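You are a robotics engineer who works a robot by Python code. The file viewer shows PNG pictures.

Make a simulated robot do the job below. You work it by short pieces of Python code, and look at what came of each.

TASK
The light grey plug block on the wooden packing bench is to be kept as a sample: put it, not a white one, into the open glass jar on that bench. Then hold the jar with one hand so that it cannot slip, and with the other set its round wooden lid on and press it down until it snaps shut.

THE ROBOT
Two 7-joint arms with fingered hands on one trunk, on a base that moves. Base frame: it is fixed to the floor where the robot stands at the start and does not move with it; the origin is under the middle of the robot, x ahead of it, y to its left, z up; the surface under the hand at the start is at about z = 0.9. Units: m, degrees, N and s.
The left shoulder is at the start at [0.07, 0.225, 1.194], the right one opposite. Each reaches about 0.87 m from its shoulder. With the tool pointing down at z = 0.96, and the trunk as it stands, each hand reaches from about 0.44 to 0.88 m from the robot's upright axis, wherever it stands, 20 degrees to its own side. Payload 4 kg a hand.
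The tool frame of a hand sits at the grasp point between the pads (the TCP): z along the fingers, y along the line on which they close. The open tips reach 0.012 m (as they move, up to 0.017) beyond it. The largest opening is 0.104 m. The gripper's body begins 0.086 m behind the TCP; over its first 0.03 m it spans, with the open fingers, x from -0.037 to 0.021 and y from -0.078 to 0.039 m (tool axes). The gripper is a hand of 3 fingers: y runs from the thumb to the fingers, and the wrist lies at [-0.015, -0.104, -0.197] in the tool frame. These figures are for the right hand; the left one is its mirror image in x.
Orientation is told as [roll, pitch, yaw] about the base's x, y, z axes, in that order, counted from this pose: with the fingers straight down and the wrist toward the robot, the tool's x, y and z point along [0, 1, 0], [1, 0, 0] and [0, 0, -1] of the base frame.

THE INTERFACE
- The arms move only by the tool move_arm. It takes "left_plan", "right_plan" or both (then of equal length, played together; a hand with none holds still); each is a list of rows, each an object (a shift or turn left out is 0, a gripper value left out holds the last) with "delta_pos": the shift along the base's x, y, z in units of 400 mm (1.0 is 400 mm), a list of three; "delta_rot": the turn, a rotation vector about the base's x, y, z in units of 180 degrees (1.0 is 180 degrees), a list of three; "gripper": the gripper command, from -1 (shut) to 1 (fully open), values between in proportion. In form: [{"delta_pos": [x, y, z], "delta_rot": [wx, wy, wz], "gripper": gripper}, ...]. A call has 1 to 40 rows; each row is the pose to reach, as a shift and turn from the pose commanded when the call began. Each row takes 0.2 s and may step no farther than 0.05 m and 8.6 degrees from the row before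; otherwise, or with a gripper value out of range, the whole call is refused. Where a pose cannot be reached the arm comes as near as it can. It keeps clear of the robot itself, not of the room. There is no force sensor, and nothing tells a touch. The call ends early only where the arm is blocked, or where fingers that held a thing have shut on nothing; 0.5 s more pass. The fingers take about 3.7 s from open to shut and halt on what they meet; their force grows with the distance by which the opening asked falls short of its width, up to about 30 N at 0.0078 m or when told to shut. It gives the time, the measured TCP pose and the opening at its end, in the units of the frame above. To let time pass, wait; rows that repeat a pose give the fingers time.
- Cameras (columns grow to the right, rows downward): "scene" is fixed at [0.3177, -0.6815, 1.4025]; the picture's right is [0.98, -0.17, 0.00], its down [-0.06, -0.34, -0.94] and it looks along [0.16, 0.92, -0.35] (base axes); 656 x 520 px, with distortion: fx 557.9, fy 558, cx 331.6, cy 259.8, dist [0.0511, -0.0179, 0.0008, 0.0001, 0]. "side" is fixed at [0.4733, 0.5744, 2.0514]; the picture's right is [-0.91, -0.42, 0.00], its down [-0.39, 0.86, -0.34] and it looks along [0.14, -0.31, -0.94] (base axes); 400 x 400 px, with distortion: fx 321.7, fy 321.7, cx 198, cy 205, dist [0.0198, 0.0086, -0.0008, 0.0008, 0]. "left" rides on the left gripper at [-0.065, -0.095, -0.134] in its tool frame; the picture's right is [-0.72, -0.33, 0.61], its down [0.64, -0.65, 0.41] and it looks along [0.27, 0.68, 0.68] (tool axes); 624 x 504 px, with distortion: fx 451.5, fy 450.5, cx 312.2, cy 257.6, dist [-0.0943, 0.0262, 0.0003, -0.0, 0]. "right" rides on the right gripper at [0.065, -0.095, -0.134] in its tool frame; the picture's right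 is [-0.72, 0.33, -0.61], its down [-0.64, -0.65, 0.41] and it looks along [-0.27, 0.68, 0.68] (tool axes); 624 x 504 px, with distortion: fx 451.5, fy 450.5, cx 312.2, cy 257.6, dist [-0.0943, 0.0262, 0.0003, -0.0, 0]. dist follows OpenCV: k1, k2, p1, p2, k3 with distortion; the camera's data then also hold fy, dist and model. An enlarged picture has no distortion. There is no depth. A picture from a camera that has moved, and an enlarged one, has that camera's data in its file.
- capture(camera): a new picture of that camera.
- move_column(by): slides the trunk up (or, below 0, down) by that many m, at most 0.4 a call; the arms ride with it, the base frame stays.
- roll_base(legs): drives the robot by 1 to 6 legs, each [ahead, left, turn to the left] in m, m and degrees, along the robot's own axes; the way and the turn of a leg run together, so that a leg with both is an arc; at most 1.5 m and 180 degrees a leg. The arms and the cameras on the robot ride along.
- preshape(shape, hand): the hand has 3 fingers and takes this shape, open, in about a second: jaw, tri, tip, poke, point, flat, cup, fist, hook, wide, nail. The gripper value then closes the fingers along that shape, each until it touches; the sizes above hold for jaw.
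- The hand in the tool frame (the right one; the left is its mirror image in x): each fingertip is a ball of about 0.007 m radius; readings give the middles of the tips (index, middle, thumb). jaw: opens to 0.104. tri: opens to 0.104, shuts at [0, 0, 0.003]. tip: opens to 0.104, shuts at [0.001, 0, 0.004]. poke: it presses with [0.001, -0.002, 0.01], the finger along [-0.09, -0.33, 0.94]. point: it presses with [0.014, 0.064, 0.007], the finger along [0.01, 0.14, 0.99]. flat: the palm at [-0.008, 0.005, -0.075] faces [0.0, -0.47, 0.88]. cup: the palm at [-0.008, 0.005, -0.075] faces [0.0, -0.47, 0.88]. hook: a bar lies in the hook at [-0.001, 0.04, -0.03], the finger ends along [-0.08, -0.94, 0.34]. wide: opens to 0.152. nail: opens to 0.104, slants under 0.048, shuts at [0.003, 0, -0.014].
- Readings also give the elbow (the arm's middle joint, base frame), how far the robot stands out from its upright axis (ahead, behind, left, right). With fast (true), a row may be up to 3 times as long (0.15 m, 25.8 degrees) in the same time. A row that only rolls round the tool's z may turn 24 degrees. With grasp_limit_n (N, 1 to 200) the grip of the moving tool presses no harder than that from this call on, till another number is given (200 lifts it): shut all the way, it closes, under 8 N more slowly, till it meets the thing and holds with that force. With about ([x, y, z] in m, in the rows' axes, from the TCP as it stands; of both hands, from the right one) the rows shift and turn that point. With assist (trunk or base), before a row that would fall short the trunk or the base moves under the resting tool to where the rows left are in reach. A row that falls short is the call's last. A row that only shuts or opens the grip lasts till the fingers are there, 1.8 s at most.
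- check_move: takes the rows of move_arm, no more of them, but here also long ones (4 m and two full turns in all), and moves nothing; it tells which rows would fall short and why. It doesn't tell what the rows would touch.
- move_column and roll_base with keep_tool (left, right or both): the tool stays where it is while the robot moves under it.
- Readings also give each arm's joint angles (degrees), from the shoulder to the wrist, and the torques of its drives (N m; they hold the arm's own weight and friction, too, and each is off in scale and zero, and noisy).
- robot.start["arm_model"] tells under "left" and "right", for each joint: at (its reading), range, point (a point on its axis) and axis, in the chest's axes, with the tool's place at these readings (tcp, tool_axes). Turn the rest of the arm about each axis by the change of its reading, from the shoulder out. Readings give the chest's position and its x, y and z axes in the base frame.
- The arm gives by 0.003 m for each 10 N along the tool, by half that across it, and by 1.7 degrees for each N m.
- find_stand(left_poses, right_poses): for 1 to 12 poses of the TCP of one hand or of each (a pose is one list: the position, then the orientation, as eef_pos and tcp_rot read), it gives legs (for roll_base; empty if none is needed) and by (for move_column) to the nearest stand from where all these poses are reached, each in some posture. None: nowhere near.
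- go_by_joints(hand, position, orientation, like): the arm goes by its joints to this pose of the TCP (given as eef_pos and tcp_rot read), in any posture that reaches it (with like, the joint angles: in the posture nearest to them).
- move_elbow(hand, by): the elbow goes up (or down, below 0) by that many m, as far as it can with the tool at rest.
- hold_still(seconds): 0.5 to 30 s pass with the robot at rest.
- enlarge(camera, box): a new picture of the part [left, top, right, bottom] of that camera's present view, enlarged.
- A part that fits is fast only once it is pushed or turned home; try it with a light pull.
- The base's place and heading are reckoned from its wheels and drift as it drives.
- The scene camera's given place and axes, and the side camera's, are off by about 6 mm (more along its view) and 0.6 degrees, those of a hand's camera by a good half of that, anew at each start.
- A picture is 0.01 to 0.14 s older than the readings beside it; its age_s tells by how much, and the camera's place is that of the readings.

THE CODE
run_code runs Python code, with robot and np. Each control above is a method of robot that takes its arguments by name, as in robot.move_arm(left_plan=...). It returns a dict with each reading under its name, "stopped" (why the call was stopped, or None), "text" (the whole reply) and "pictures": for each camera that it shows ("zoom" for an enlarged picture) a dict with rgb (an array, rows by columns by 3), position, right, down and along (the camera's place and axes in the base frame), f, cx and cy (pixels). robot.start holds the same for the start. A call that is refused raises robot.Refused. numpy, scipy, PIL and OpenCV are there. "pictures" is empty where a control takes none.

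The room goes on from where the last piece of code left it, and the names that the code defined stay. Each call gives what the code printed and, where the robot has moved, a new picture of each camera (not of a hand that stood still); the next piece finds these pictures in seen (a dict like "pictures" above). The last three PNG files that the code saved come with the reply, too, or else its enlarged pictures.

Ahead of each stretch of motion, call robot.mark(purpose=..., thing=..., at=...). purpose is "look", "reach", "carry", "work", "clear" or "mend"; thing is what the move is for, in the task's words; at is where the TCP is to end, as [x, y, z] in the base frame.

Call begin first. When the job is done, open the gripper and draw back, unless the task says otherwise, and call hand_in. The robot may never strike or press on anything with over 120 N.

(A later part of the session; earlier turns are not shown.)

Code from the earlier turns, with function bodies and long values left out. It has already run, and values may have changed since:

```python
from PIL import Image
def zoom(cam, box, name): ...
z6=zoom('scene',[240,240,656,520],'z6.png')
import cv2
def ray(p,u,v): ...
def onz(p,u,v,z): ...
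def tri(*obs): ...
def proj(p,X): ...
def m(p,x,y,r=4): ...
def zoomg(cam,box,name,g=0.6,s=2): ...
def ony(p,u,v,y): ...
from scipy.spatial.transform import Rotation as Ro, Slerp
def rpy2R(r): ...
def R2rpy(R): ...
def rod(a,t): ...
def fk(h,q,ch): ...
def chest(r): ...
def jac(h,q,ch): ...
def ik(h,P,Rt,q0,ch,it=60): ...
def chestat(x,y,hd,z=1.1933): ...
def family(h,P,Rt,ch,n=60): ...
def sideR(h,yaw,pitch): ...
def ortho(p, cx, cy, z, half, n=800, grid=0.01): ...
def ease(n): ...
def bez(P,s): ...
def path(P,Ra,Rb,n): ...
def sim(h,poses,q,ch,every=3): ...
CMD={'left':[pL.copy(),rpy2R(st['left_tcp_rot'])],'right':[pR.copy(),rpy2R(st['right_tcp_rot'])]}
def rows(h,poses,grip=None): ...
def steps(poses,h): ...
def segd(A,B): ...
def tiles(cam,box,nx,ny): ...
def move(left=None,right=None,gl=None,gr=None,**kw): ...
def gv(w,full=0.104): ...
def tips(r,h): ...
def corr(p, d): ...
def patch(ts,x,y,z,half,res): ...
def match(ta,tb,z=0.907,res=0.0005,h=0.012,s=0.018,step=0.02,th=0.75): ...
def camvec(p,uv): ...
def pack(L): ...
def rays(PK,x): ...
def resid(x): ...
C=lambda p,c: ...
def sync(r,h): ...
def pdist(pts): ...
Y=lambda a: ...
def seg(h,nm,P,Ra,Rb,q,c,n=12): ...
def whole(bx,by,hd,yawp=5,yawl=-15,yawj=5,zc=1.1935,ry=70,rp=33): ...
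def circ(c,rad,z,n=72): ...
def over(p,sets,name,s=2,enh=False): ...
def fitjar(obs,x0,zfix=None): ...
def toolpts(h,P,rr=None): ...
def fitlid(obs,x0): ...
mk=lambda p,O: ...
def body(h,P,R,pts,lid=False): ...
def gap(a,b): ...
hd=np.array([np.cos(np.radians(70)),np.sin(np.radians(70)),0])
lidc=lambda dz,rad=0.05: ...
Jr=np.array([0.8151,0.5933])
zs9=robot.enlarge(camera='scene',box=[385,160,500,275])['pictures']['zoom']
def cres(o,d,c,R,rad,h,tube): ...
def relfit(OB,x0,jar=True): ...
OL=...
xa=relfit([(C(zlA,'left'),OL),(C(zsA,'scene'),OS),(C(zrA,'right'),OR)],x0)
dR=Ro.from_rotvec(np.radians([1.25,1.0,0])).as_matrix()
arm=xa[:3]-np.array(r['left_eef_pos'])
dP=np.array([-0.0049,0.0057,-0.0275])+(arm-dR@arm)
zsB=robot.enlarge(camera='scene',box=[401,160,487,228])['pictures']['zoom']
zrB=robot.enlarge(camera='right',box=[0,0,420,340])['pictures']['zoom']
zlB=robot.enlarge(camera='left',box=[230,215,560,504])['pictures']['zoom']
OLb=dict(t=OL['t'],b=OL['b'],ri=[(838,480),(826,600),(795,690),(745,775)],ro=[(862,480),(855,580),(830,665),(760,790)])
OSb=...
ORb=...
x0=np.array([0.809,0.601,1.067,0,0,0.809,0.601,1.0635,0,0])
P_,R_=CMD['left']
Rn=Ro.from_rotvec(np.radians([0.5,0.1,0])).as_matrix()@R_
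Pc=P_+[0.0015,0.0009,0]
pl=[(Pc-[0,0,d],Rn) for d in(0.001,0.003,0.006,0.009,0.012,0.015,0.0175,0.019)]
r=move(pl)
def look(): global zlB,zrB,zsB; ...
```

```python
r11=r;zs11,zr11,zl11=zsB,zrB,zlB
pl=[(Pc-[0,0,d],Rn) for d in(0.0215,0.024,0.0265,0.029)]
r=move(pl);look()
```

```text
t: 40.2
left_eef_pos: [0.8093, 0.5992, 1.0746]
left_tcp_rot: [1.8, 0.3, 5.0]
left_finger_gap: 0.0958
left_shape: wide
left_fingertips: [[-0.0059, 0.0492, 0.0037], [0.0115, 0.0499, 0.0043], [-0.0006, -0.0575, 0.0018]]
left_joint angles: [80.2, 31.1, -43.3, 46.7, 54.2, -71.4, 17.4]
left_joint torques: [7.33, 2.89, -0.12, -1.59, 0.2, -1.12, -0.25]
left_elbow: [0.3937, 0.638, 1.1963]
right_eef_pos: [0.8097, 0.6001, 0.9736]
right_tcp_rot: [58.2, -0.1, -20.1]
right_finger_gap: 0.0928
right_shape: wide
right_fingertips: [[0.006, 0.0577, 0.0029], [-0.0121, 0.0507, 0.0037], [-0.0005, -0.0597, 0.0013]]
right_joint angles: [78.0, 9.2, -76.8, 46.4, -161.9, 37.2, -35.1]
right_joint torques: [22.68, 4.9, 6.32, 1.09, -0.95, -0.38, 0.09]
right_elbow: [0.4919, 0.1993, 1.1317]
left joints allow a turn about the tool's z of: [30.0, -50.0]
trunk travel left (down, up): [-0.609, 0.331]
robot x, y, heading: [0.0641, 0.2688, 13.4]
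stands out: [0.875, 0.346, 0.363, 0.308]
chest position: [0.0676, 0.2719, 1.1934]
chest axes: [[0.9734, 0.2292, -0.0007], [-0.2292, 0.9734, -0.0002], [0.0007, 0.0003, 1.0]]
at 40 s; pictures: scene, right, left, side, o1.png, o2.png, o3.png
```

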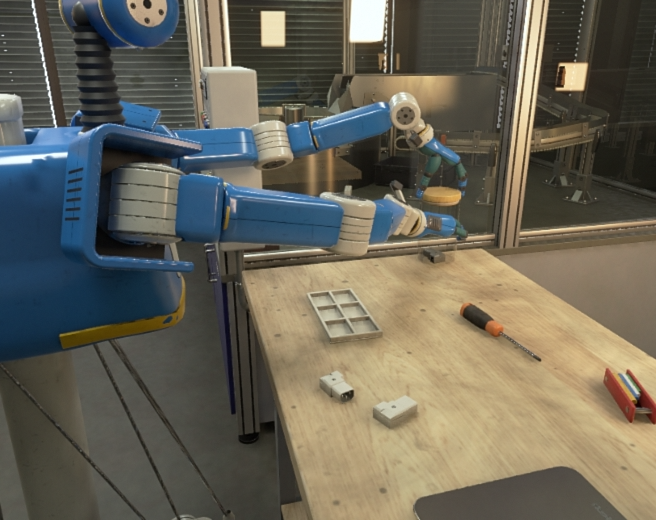

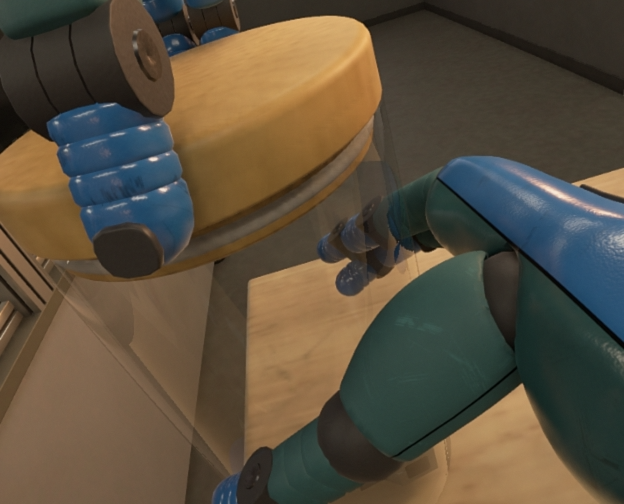

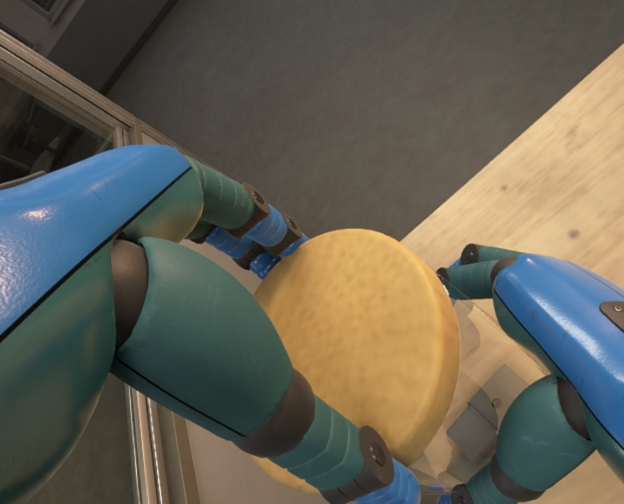

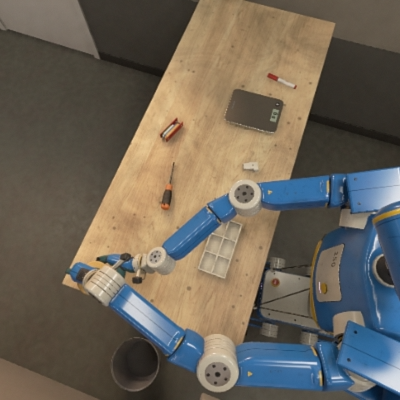

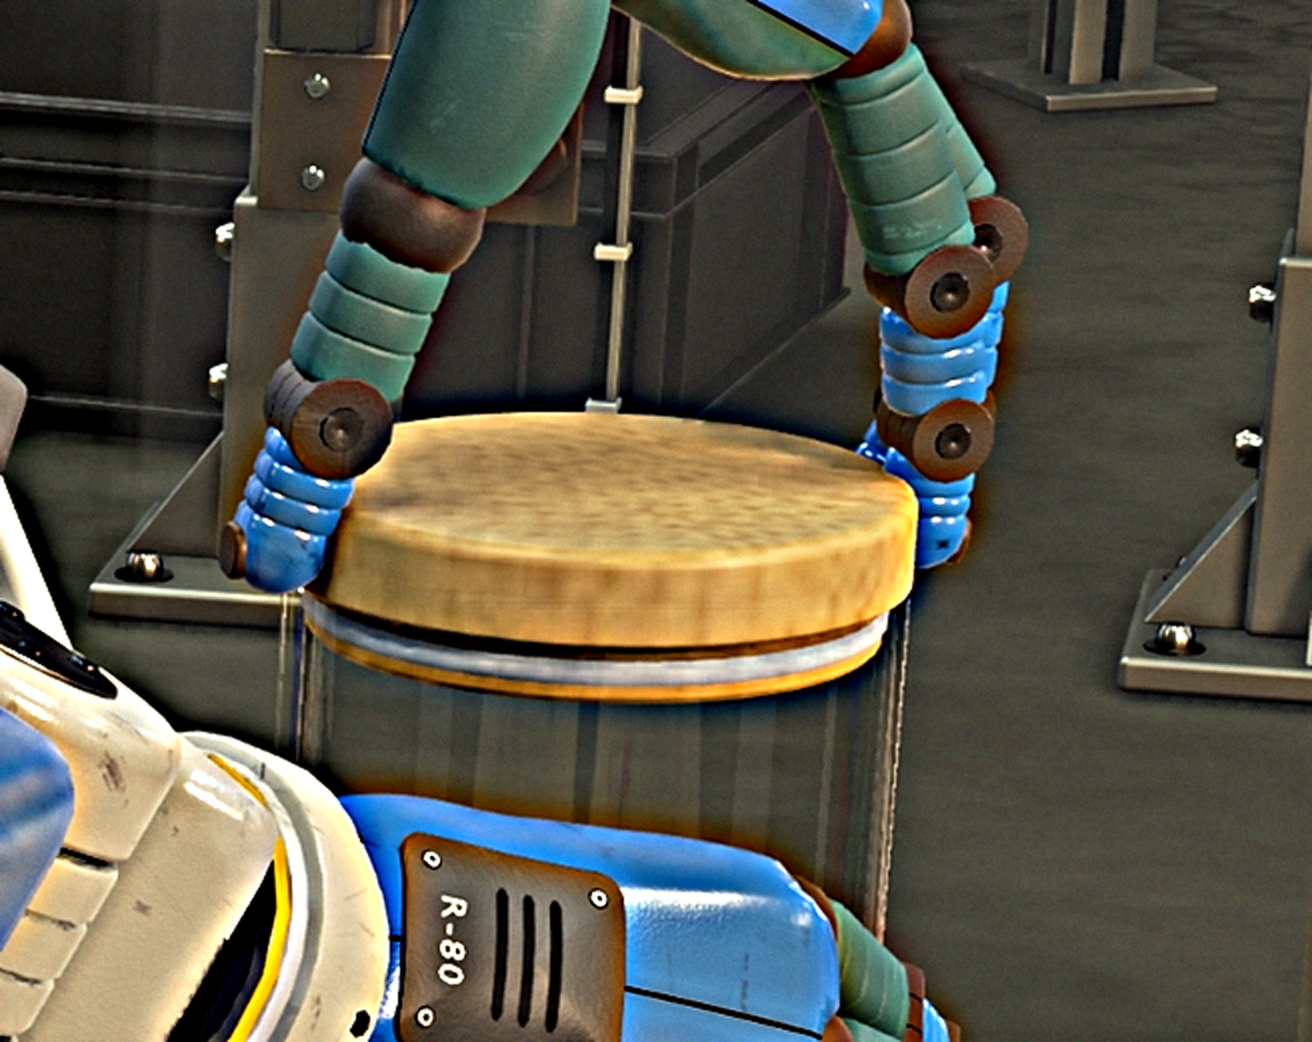

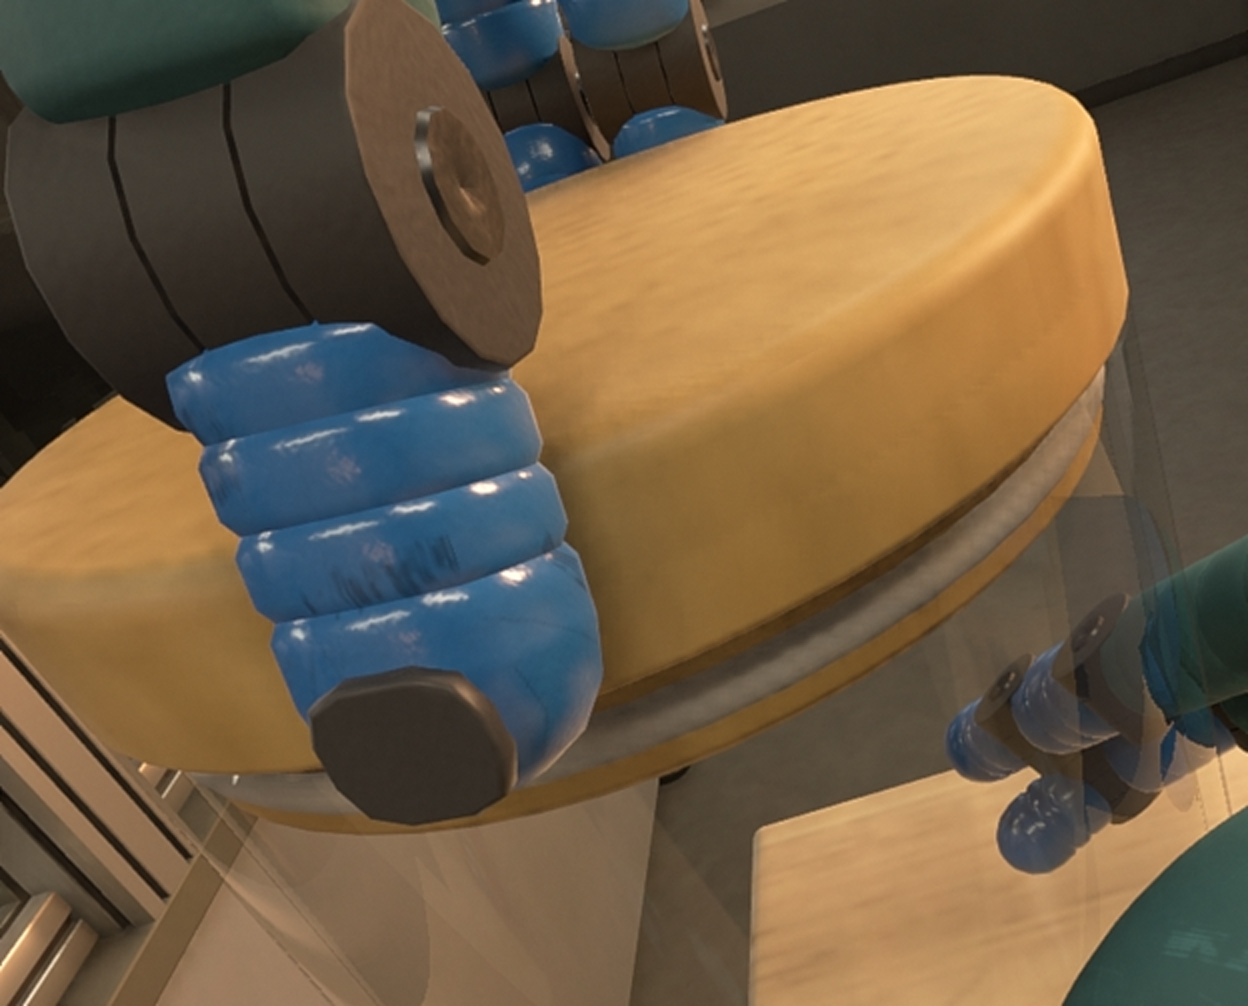

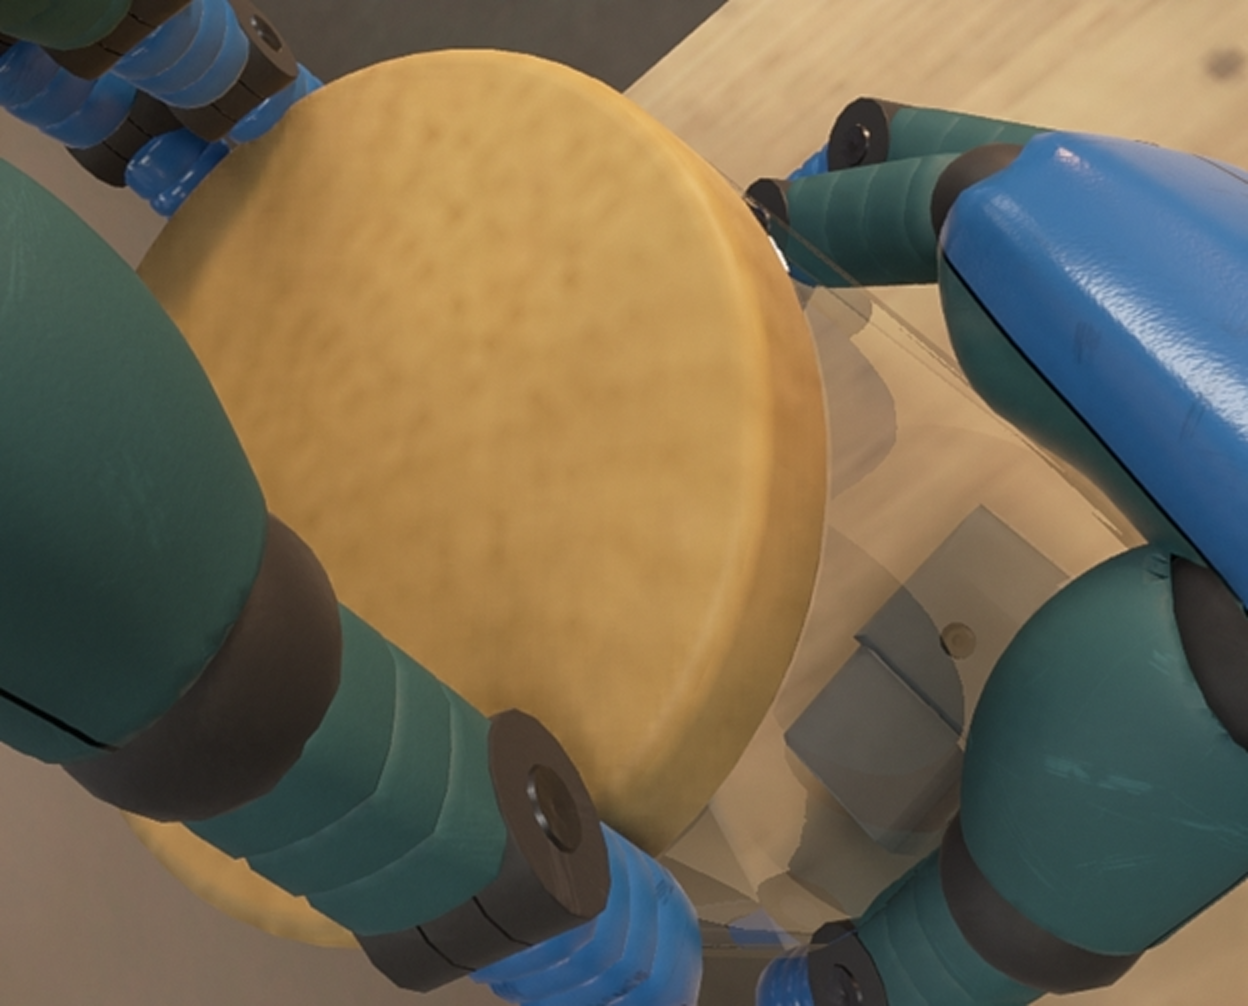

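```python
r12=r;zs12,zr12,zl12=zsB,zrB,zlB
pl=[(Pc-[0,0,d],Rn) for d in(0.0315,0.034,0.0355)]
r=move(pl);look()
def edge(p,col,r0,r1):
    a=p['rgb'].astype(float);s=(a[r0:r1,col-6:col+7,0]-a[r0:r1,col-6:col+7,2]).mean(1);g=np.abs(np.diff(s));i=g.argmax();w=g[max(i-2,0):i+3];return r0+max(i-2,0)+(w*np.arange(len(w))).sum()/w.sum()
for p in(zs11,zs12,zsB):print('lid top edge rows (0.33 mm each)',[round(edge(p,c,190,230),1) for c in(230,280,340,390)])
```

```text
t: 40.9
left_eef_pos: [0.8087, 0.5988, 1.0736]
left_tcp_rot: [1.8, 0.2, 5.0]
left_finger_gap: 0.0955
left_shape: wide
left_fingertips: [[-0.0059, 0.0492, 0.0037], [0.0114, 0.0517, 0.0047], [0.0012, -0.0584, 0.0018]]
left_joint angles: [80.1, 31.0, -43.3, 46.7, 54.1, -71.2, 17.5]
left_joint torques: [0.5, 1.02, -1.34, -1.97, 0.58, -1.62, -0.18]
left_elbow: [0.3936, 0.6396, 1.1974]
right_eef_pos: [0.811, 0.5987, 0.9738]
right_tcp_rot: [58.2, 0.1, -19.8]
right_finger_gap: 0.0911
right_shape: wide
right_fingertips: [[0.0055, 0.0572, 0.0031], [-0.0114, 0.0495, 0.0047], [-0.0005, -0.0597, 0.0013]]
right_joint angles: [78.0, 9.4, -76.8, 46.3, -161.5, 36.7, -35.5]
right_joint torques: [23.11, 3.34, 6.5, 1.03, -0.97, -0.4, 0.13]
right_elbow: [0.4914, 0.2013, 1.135]
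left joints allow a turn about the tool's z of: [30.0, -50.0]
trunk travel left (down, up): [-0.609, 0.331]
robot x, y, heading: [0.0641, 0.2688, 13.4]
stands out: [0.875, 0.346, 0.362, 0.309]
chest position: [0.0655, 0.2706, 1.1934]
chest axes: [[0.9734, 0.2292, 0.0003], [-0.2292, 0.9734, 0.0001], [-0.0003, -0.0002, 1.0]]
lid top edge rows (0.33 mm each) [np.float64(203.2), np.float64(201.6), np.float64(204.3), np.float64(211.3)]
lid top edge rows (0.33 mm each) [np.float64(206.8), np.float64(204.8), np.float64(207.9), np.float64(215.0)]
lid top edge rows (0.33 mm each) [np.float64(206.9), np.float64(205.0), np.float64(208.1), np.float64(215.1)]
at 41 s; pictures: scene, side, o1.png, o2.png, o3.png
```

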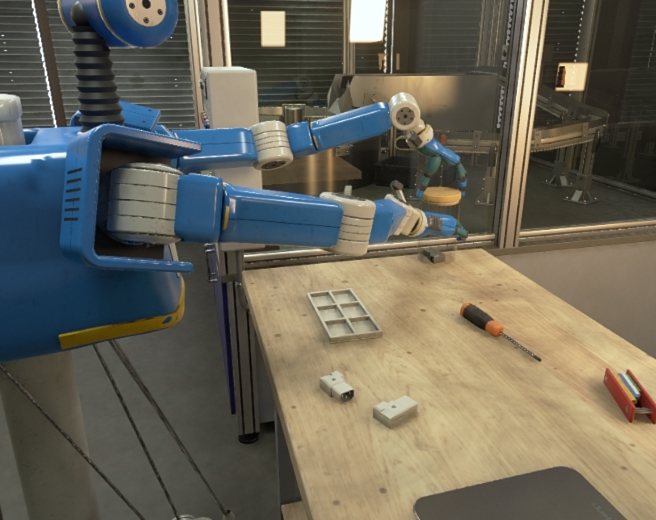

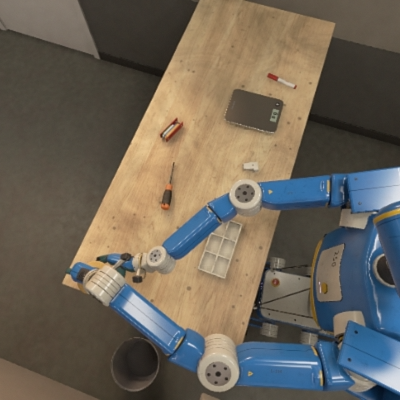

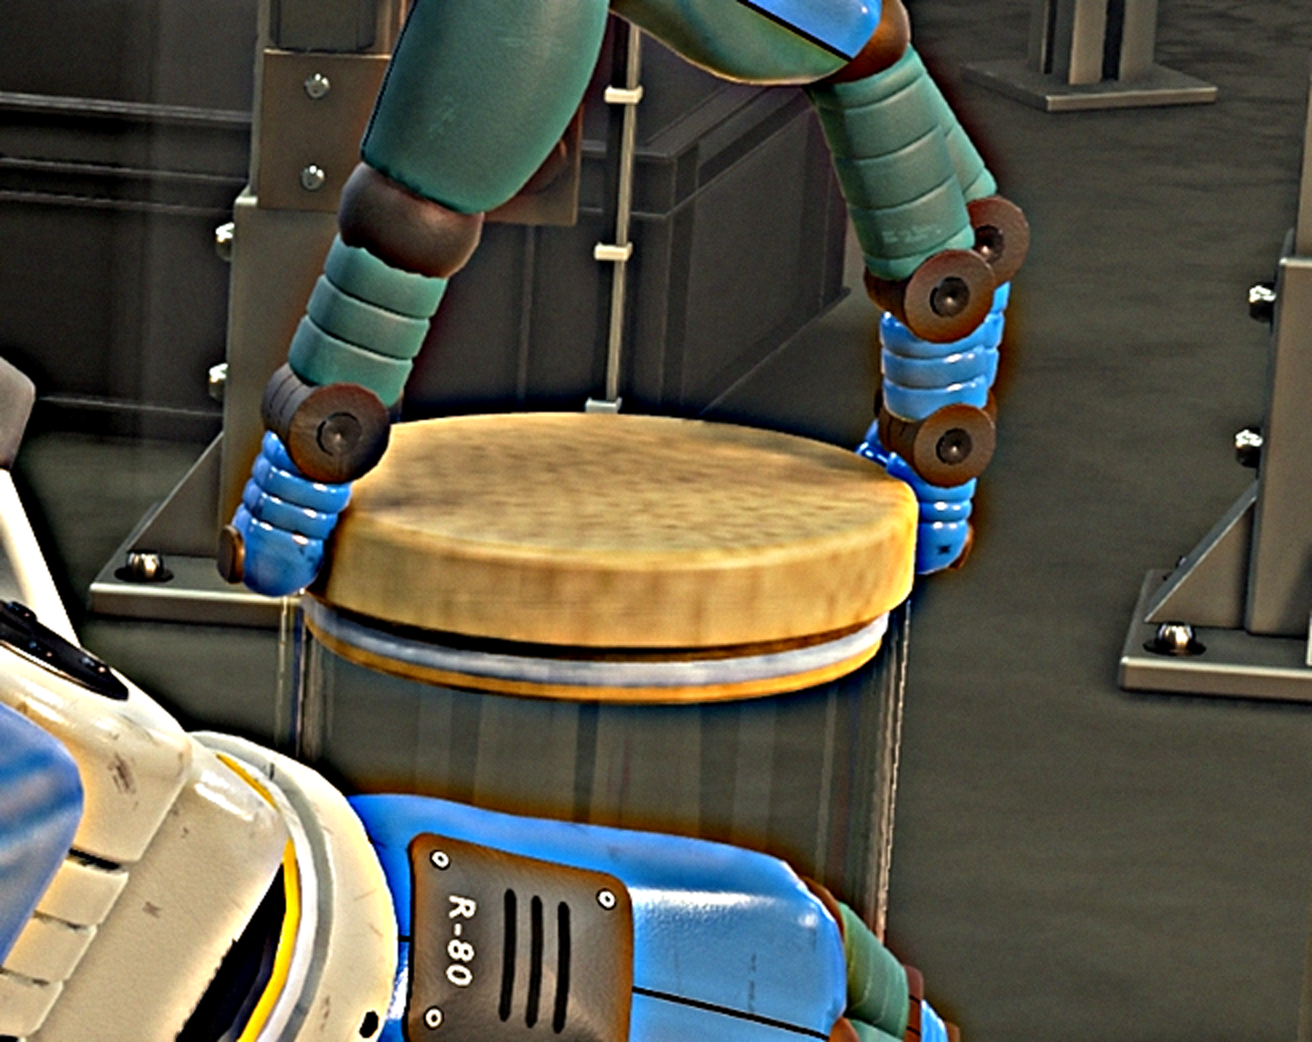

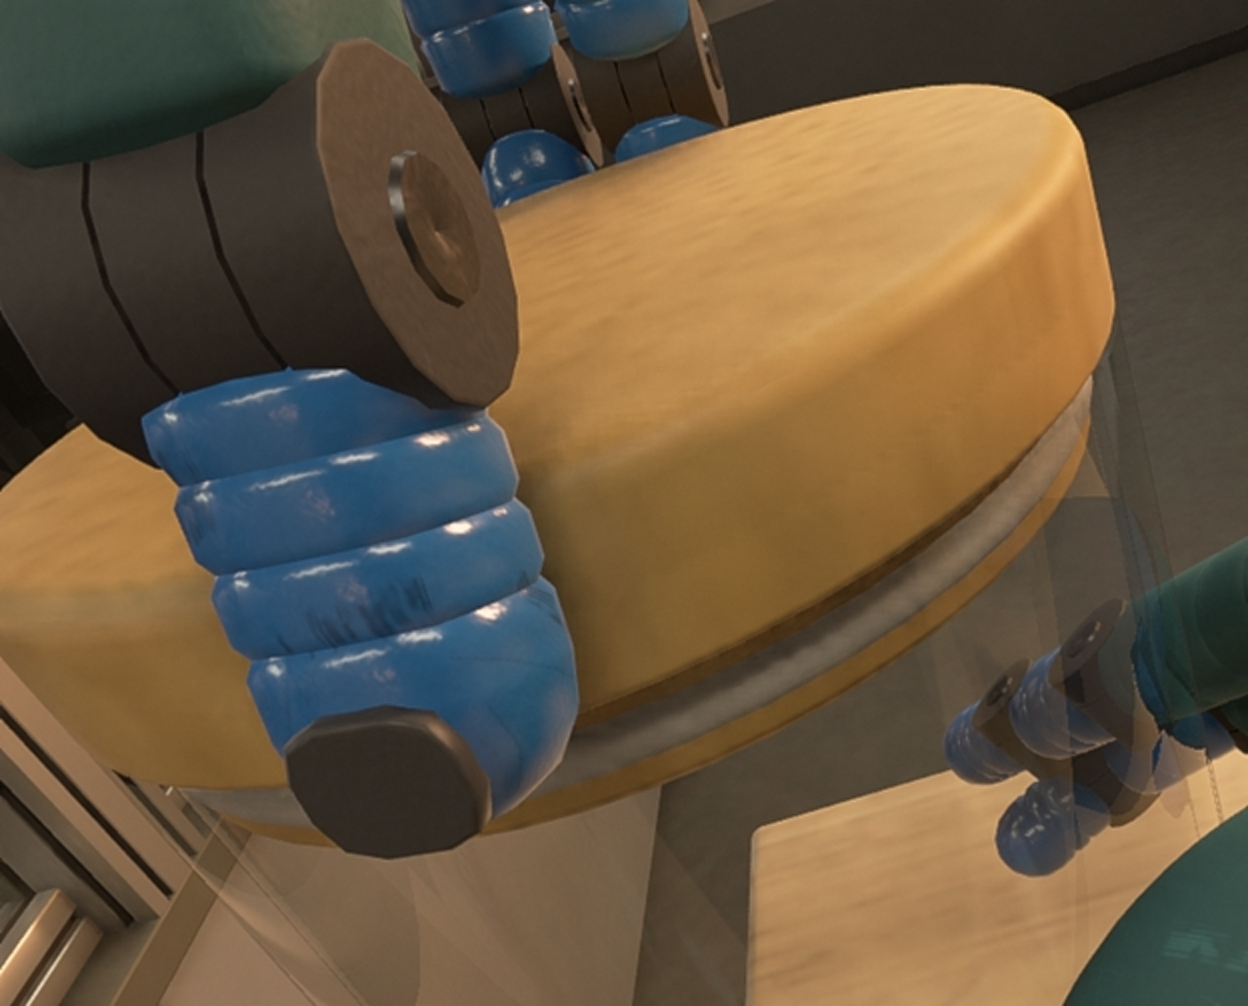

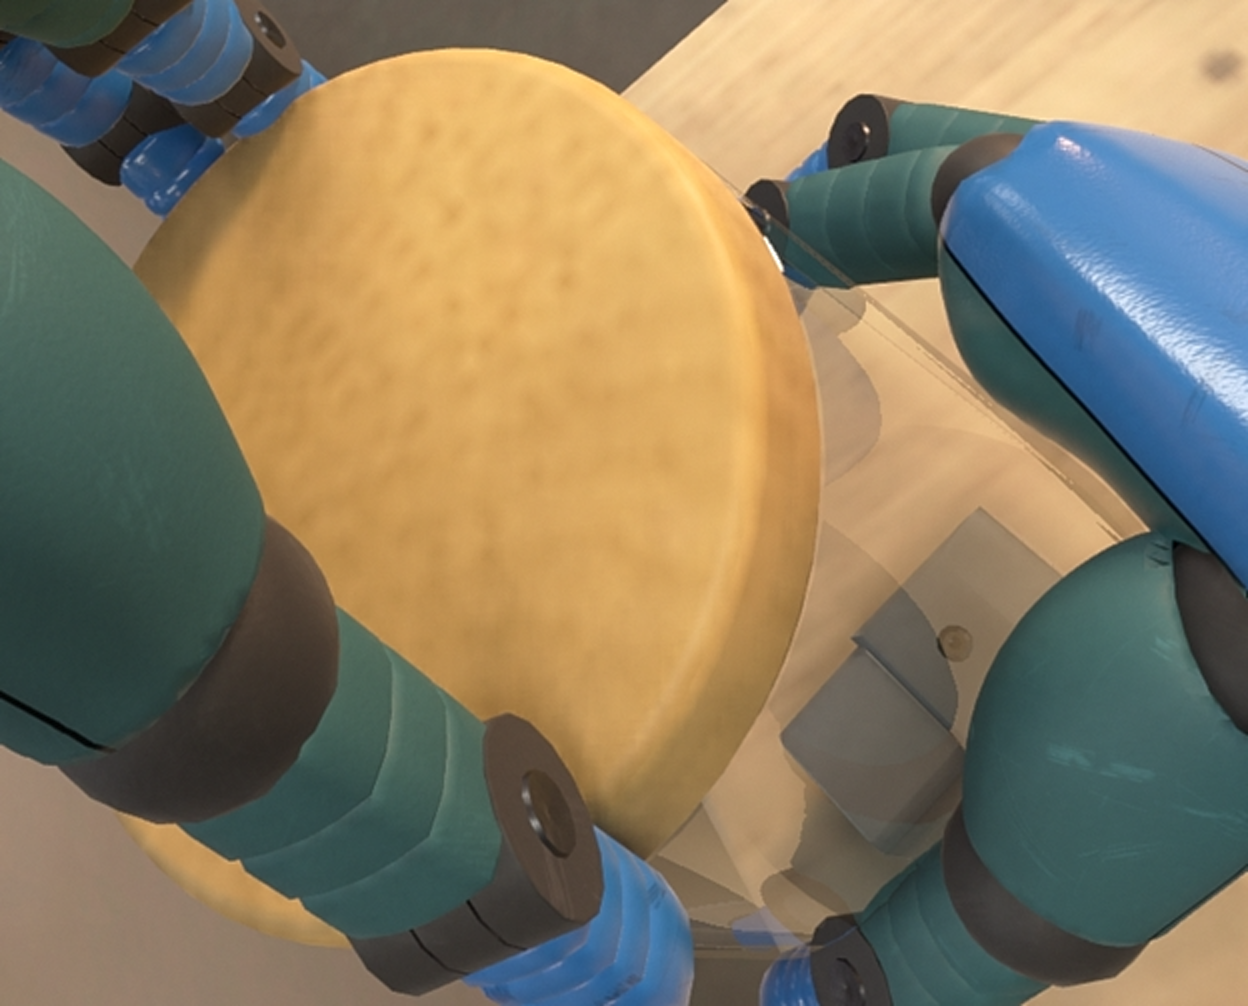

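```python
r13=r;zs13=zsB
pl=[(Pc-[0,0,d],Rn) for d in(0.029,0.022,0.016,0.013,0.0115)]
r=move(pl);look()
for p in(zs13,zsB):print('lid top edge rows (0.33 mm each)',[round(edge(p,c,185,230),1) for c in(230,270,340,390)])
```

```text
t: 42.2
left_eef_pos: [0.8108, 0.6001, 1.0769]
left_tcp_rot: [1.8, 0.9, 5.0]
left_finger_gap: 0.0912
left_shape: wide
left_fingertips: [[-0.007, 0.0512, 0.0043], [0.0114, 0.0517, 0.0047], [0.0018, -0.0567, 0.0028]]
left_joint angles: [80.5, 31.3, -43.0, 46.9, 54.2, -72.4, 17.2]
left_joint torques: [23.18, 9.08, 4.12, 5.38, -0.22, 0.34, 0.06]
left_elbow: [0.3958, 0.64, 1.1976]
right_eef_pos: [0.8116, 0.5999, 0.9738]
right_tcp_rot: [58.0, -0.1, -19.9]
right_finger_gap: 0.0896
right_shape: wide
right_fingertips: [[0.0049, 0.0541, 0.0043], [-0.0108, 0.0509, 0.0038], [-0.0003, -0.0585, 0.0008]]
right_joint angles: [78.1, 9.8, -76.8, 47.6, -162.0, 37.7, -35.1]
right_joint torques: [19.2, 5.39, 5.04, -0.32, -0.74, 0.25, 0.22]
right_elbow: [0.4922, 0.1974, 1.1316]
left joints allow a turn about the tool's z of: [30.0, -50.0]
trunk travel left (down, up): [-0.609, 0.331]
robot x, y, heading: [0.0641, 0.2688, 13.4]
stands out: [0.877, 0.346, 0.364, 0.308]
chest position: [0.0699, 0.2726, 1.1937]
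chest axes: [[0.9734, 0.2293, -0.0043], [-0.2293, 0.9734, -0.0008], [0.004, 0.0018, 1.0]]
lid top edge rows (0.33 mm each) [np.float64(206.9), np.float64(205.0), np.float64(208.1), np.float64(215.1)]
lid top edge rows (0.33 mm each) [np.float64(204.8), np.float64(202.9), np.float64(206.0), np.float64(212.9)]
at 42 s; pictures: scene, left, side, o1.png, o2.png, o3.png
```

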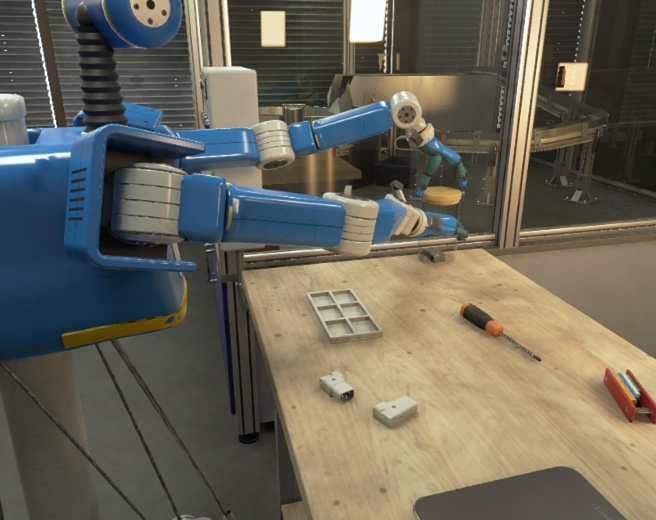

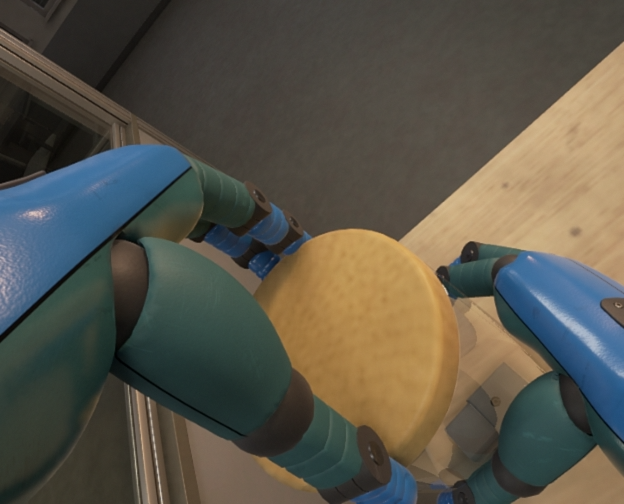

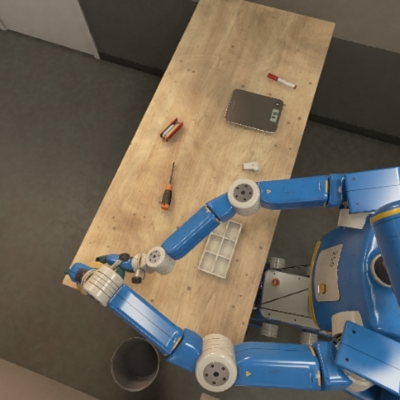

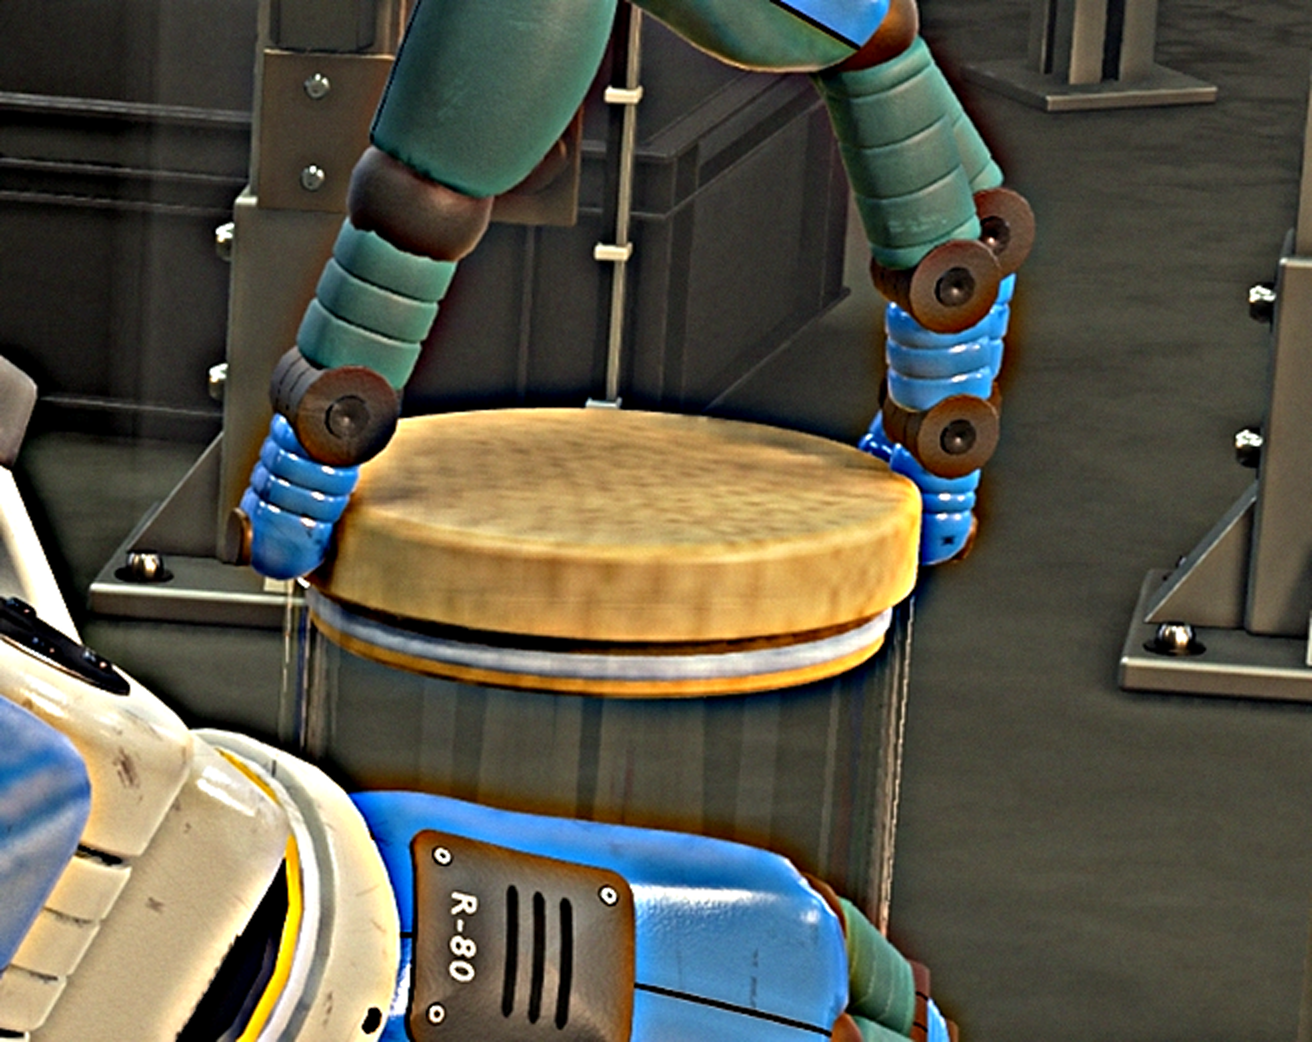

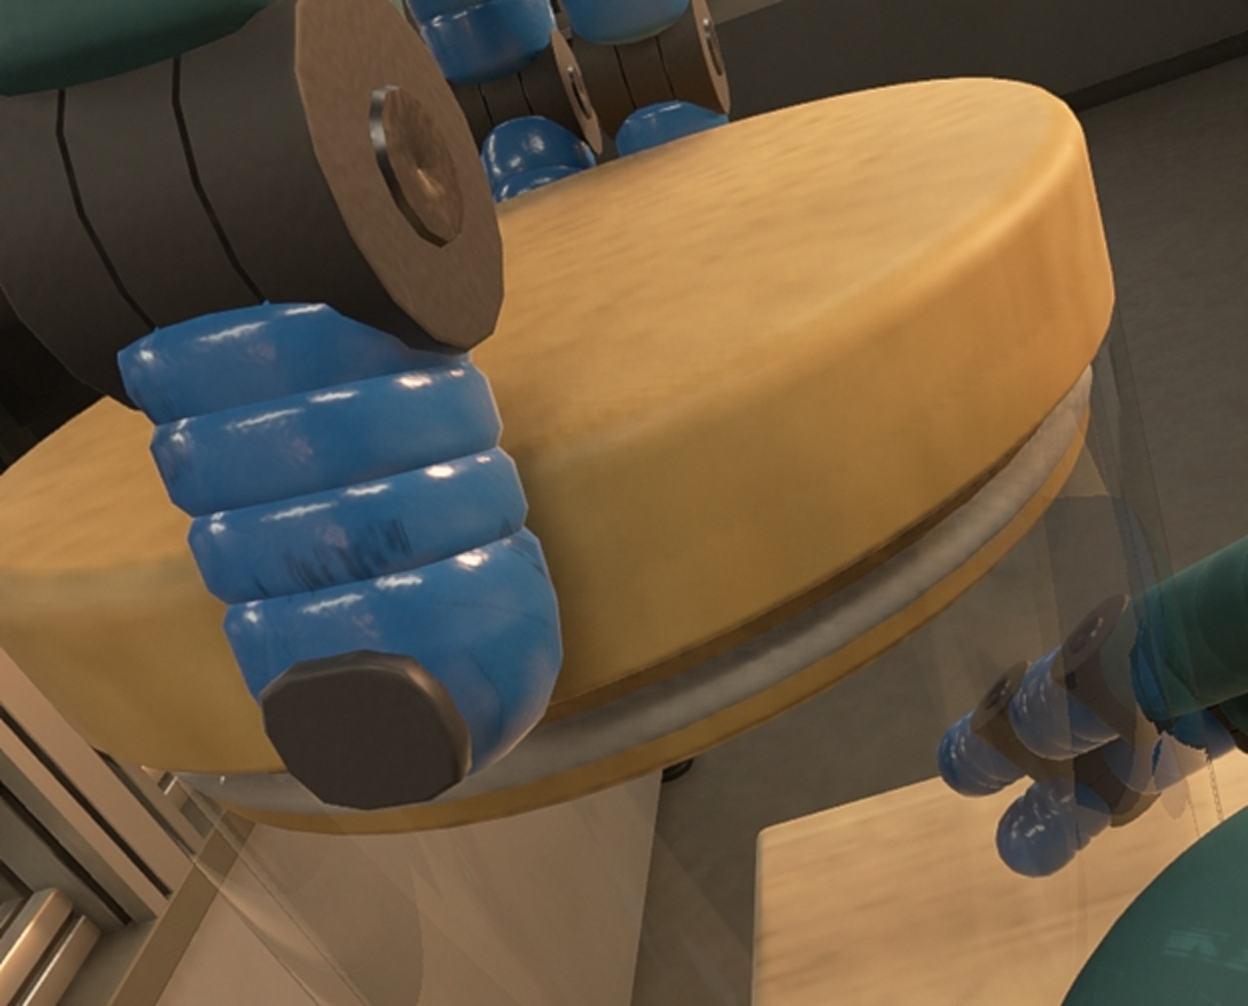

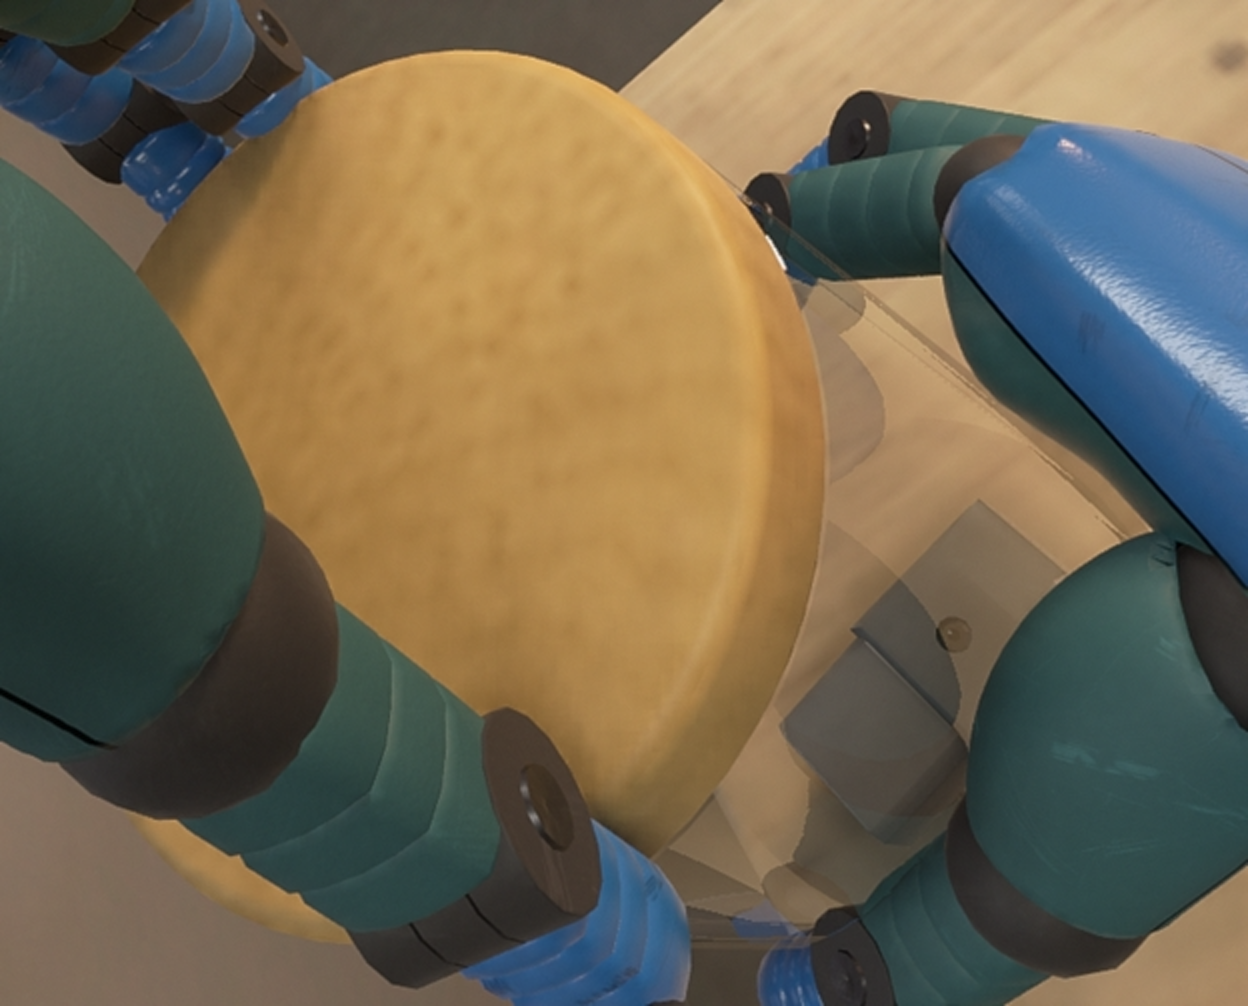

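```python
r14=r
zs14=robot.enlarge(camera='scene',box=[385,160,500,275])['pictures']['zoom']
def shift(a,b,box):
    l,t,r_,b_=box;g=lambda p:cv2.resize(p['rgb'].astype(np.float32).mean(2),None,fx=4,fy=4,interpolation=cv2.INTER_CUBIC)
    A=g(a)[4*t:4*b_,4*l:4*r_];B=g(b)[4*t-60:4*b_+60,4*l-60:4*r_+60]
    c=cv2.matchTemplate(B,A,cv2.TM_CCOEFF_NORMED);i,j=np.unravel_index(c.argmax(),c.shape);return (j-60)/4,(i-60)/4,c.max()
print('plug in jar, px shift (0.56 mm each)',shift(zs9,zs14,(272,422,340,458)))
crop=lambda p:cv2.resize(p['rgb'][60:420,330:460],None,fx=3,fy=3,interpolation=cv2.INTER_CUBIC)
Image.fromarray(np.hstack([crop(zl11),crop(zl12),crop(zlB)])).save('o1.png')
```

```text
plug in jar, px shift (0.56 mm each) (np.float64(-1.75), np.float64(-1.75), np.float32(0.987145))
at 42 s; pictures: o1.png
```

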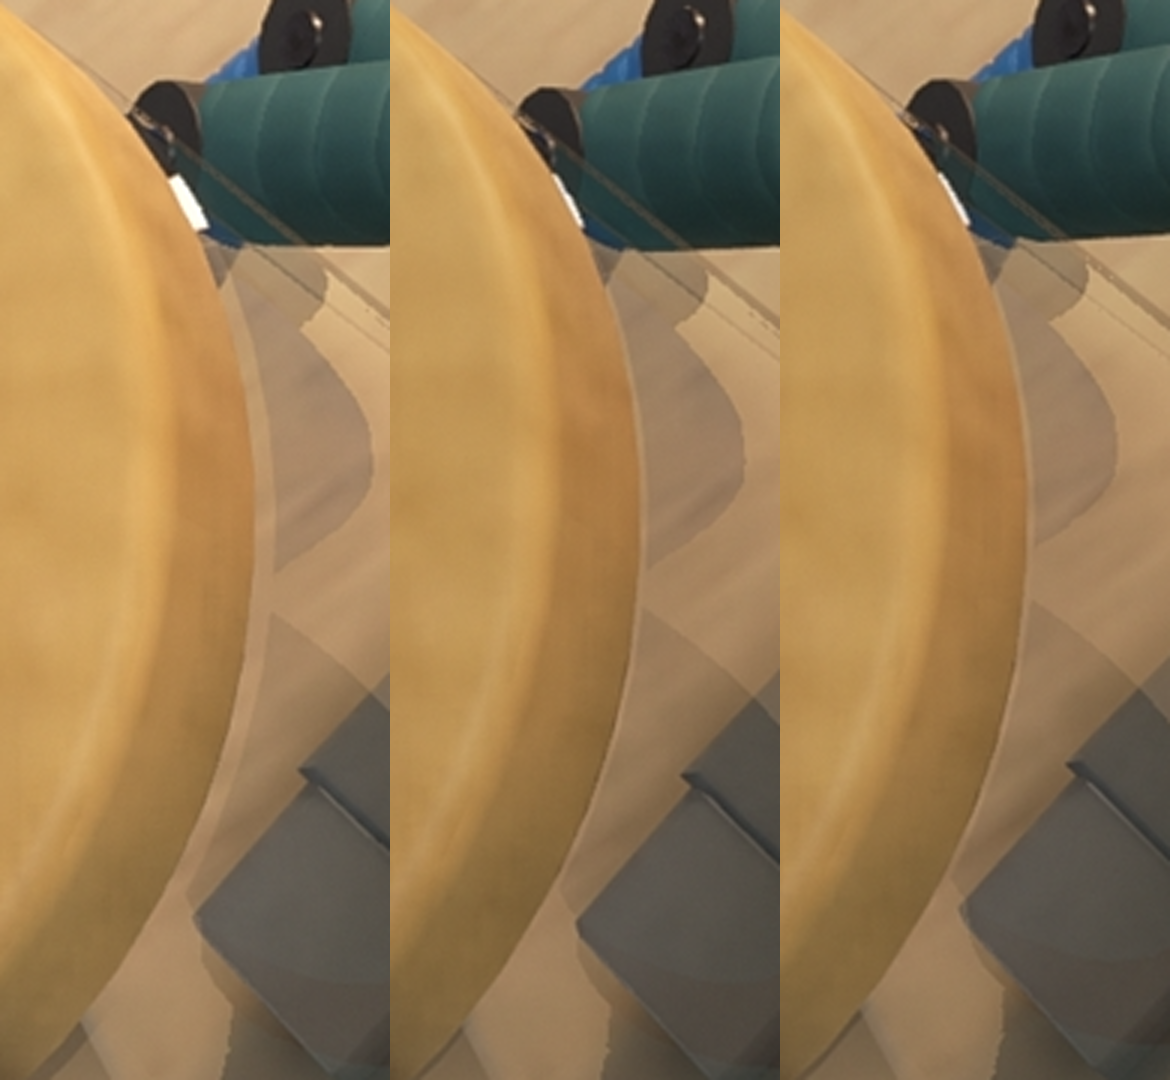

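```python
Pn=Pc-[0,0,0.0155];Pr,Rr=CMD['right']
hold=[(Pn,Rn)]*4
n=8
pl=hold+path([Pn,Pn+[0,0,0.07],Pn+[-0.02,-0.03,0.11]],Rn,Rn,n)
pr=[(Pr,Rr)]*4+path([Pr,Pr-0.08*hd,Pr-0.15*hd+[0,0,0.03]],Rr,sideR('right',68,37),n)
np.set_printoptions(precision=3)
ql,o_l=sim('left',pl,r['left_joint angles'],chest(r),0);qr,o_r=sim('right',pr,r['right_joint angles'],chest(r),0)
gs=[round(float(gap(body('left',*a,c),body('right',*b,d))),3) for a,b,c,d in zip(pl,pr,o_l,o_r)]
pd_=min(pdist(k) for k in o_l);print(gs,pd_,ql,qr)
ck=robot.check_move(left_plan=rows('left',pl),right_plan=rows('right',pr))['text'];print(ck)
assert pd_>0.09 and 'every row' in ck
robot.mark(purpose='clear',thing='glass jar with its lid',at=pl[-1][0].tolist())
g_=gv(0.12,0.152)
r=move(pl,pr,gl=[-1,-1,g_,g_]+[g_]*n,gr=[-1,-1,-1,gv(0.135,0.152)]+[gv(0.135,0.152)]*n)
zF=robot.enlarge(camera='scene',box=[370,140,520,280])['pictures']['zoom'];over(C(zF,'scene'),[circ(Jr,0.05,0.9,36)],'o1.png')
zF2=robot.enlarge(camera='scene',box=[401,160,487,228])['pictures']['zoom'];over(zF2,[],'o2.png',enh=True)
print([round(edge(zF2,c,185,230),1) for c in(230,270,340,390)])
zF3=robot.enlarge(camera='scene',box=[240,240,656,520])['pictures']['zoom'];Image.fromarray(np.hstack([z6['rgb'],zF3['rgb']])).save('o3.png')
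```

```text
[0.024, 0.024, 0.024, 0.024, 0.032, 0.046, 0.064, 0.082, 0.098, 0.11, 0.118, 0.123] 0.11823379254396528 [ 89.918  32.043 -41.453  47.596  56.336 -82.515  18.784] [  73.993   38.879  -76.559   92.019 -159.189   56.503  -34.036]
every row is in reach
left fingertips at the last pose, as now bent (base frame): [[0.841, 0.568, 1.178], [0.839, 0.586, 1.179], [0.733, 0.566, 1.182]]
right fingertips at the last pose, as now bent (base frame): [[0.813, 0.444, 1.005], [0.806, 0.436, 0.992], [0.706, 0.481, 1.002]]
t: 47.7
left_eef_pos: [0.7892, 0.5699, 1.1832]
left_tcp_rot: [1.9, 0.8, 5.1]
left_finger_gap: 0.119
left_shape: wide
left_fingertips: [[-0.0059, 0.0652, -0.0023], [0.0103, 0.0686, -0.0009], [0.0002, -0.068, -0.0033]]
left_joint angles: [89.8, 32.9, -43.0, 49.4, 57.4, -82.4, 20.3]
left_joint torques: [20.38, 7.37, 3.15, 3.46, -0.22, 0.53, -0.01]
left_elbow: [0.3975, 0.6322, 1.2578]
right_eef_pos: [0.7595, 0.458, 1.0031]
right_tcp_rot: [53.1, -0.2, -22.0]
right_finger_gap: 0.136
right_shape: wide
right_fingertips: [[0.0062, 0.0745, -0.0072], [-0.0104, 0.0744, -0.0061], [-0.0005, -0.0764, -0.0086]]
right_joint angles: [77.0, 40.2, -80.8, 93.3, -158.7, 55.8, -30.1]
right_joint torques: [17.83, 5.46, 7.37, 0.19, -0.83, 0.21, 0.07]
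right_elbow: [0.5226, 0.0356, 1.1782]
left joints allow a turn about the tool's z of: [30.0, -50.0]
right joints allow a turn about the tool's z of: [280.0, 0.0]
trunk travel left (down, up): [-0.609, 0.331]
robot x, y, heading: [0.064, 0.2687, 13.4]
stands out: [0.857, 0.346, 0.356, 0.401]
chest position: [0.0689, 0.2709, 1.1946]
chest axes: [[0.9734, 0.2292, -0.0034], [-0.2292, 0.9734, 0.0001], [0.0033, 0.0007, 1.0]]
[np.float64(204.8), np.float64(202.7), np.float64(205.3), np.float64(212.2)]
at 48 s; pictures: scene, right, left, side, o1.png, o2.png, o3.png
```

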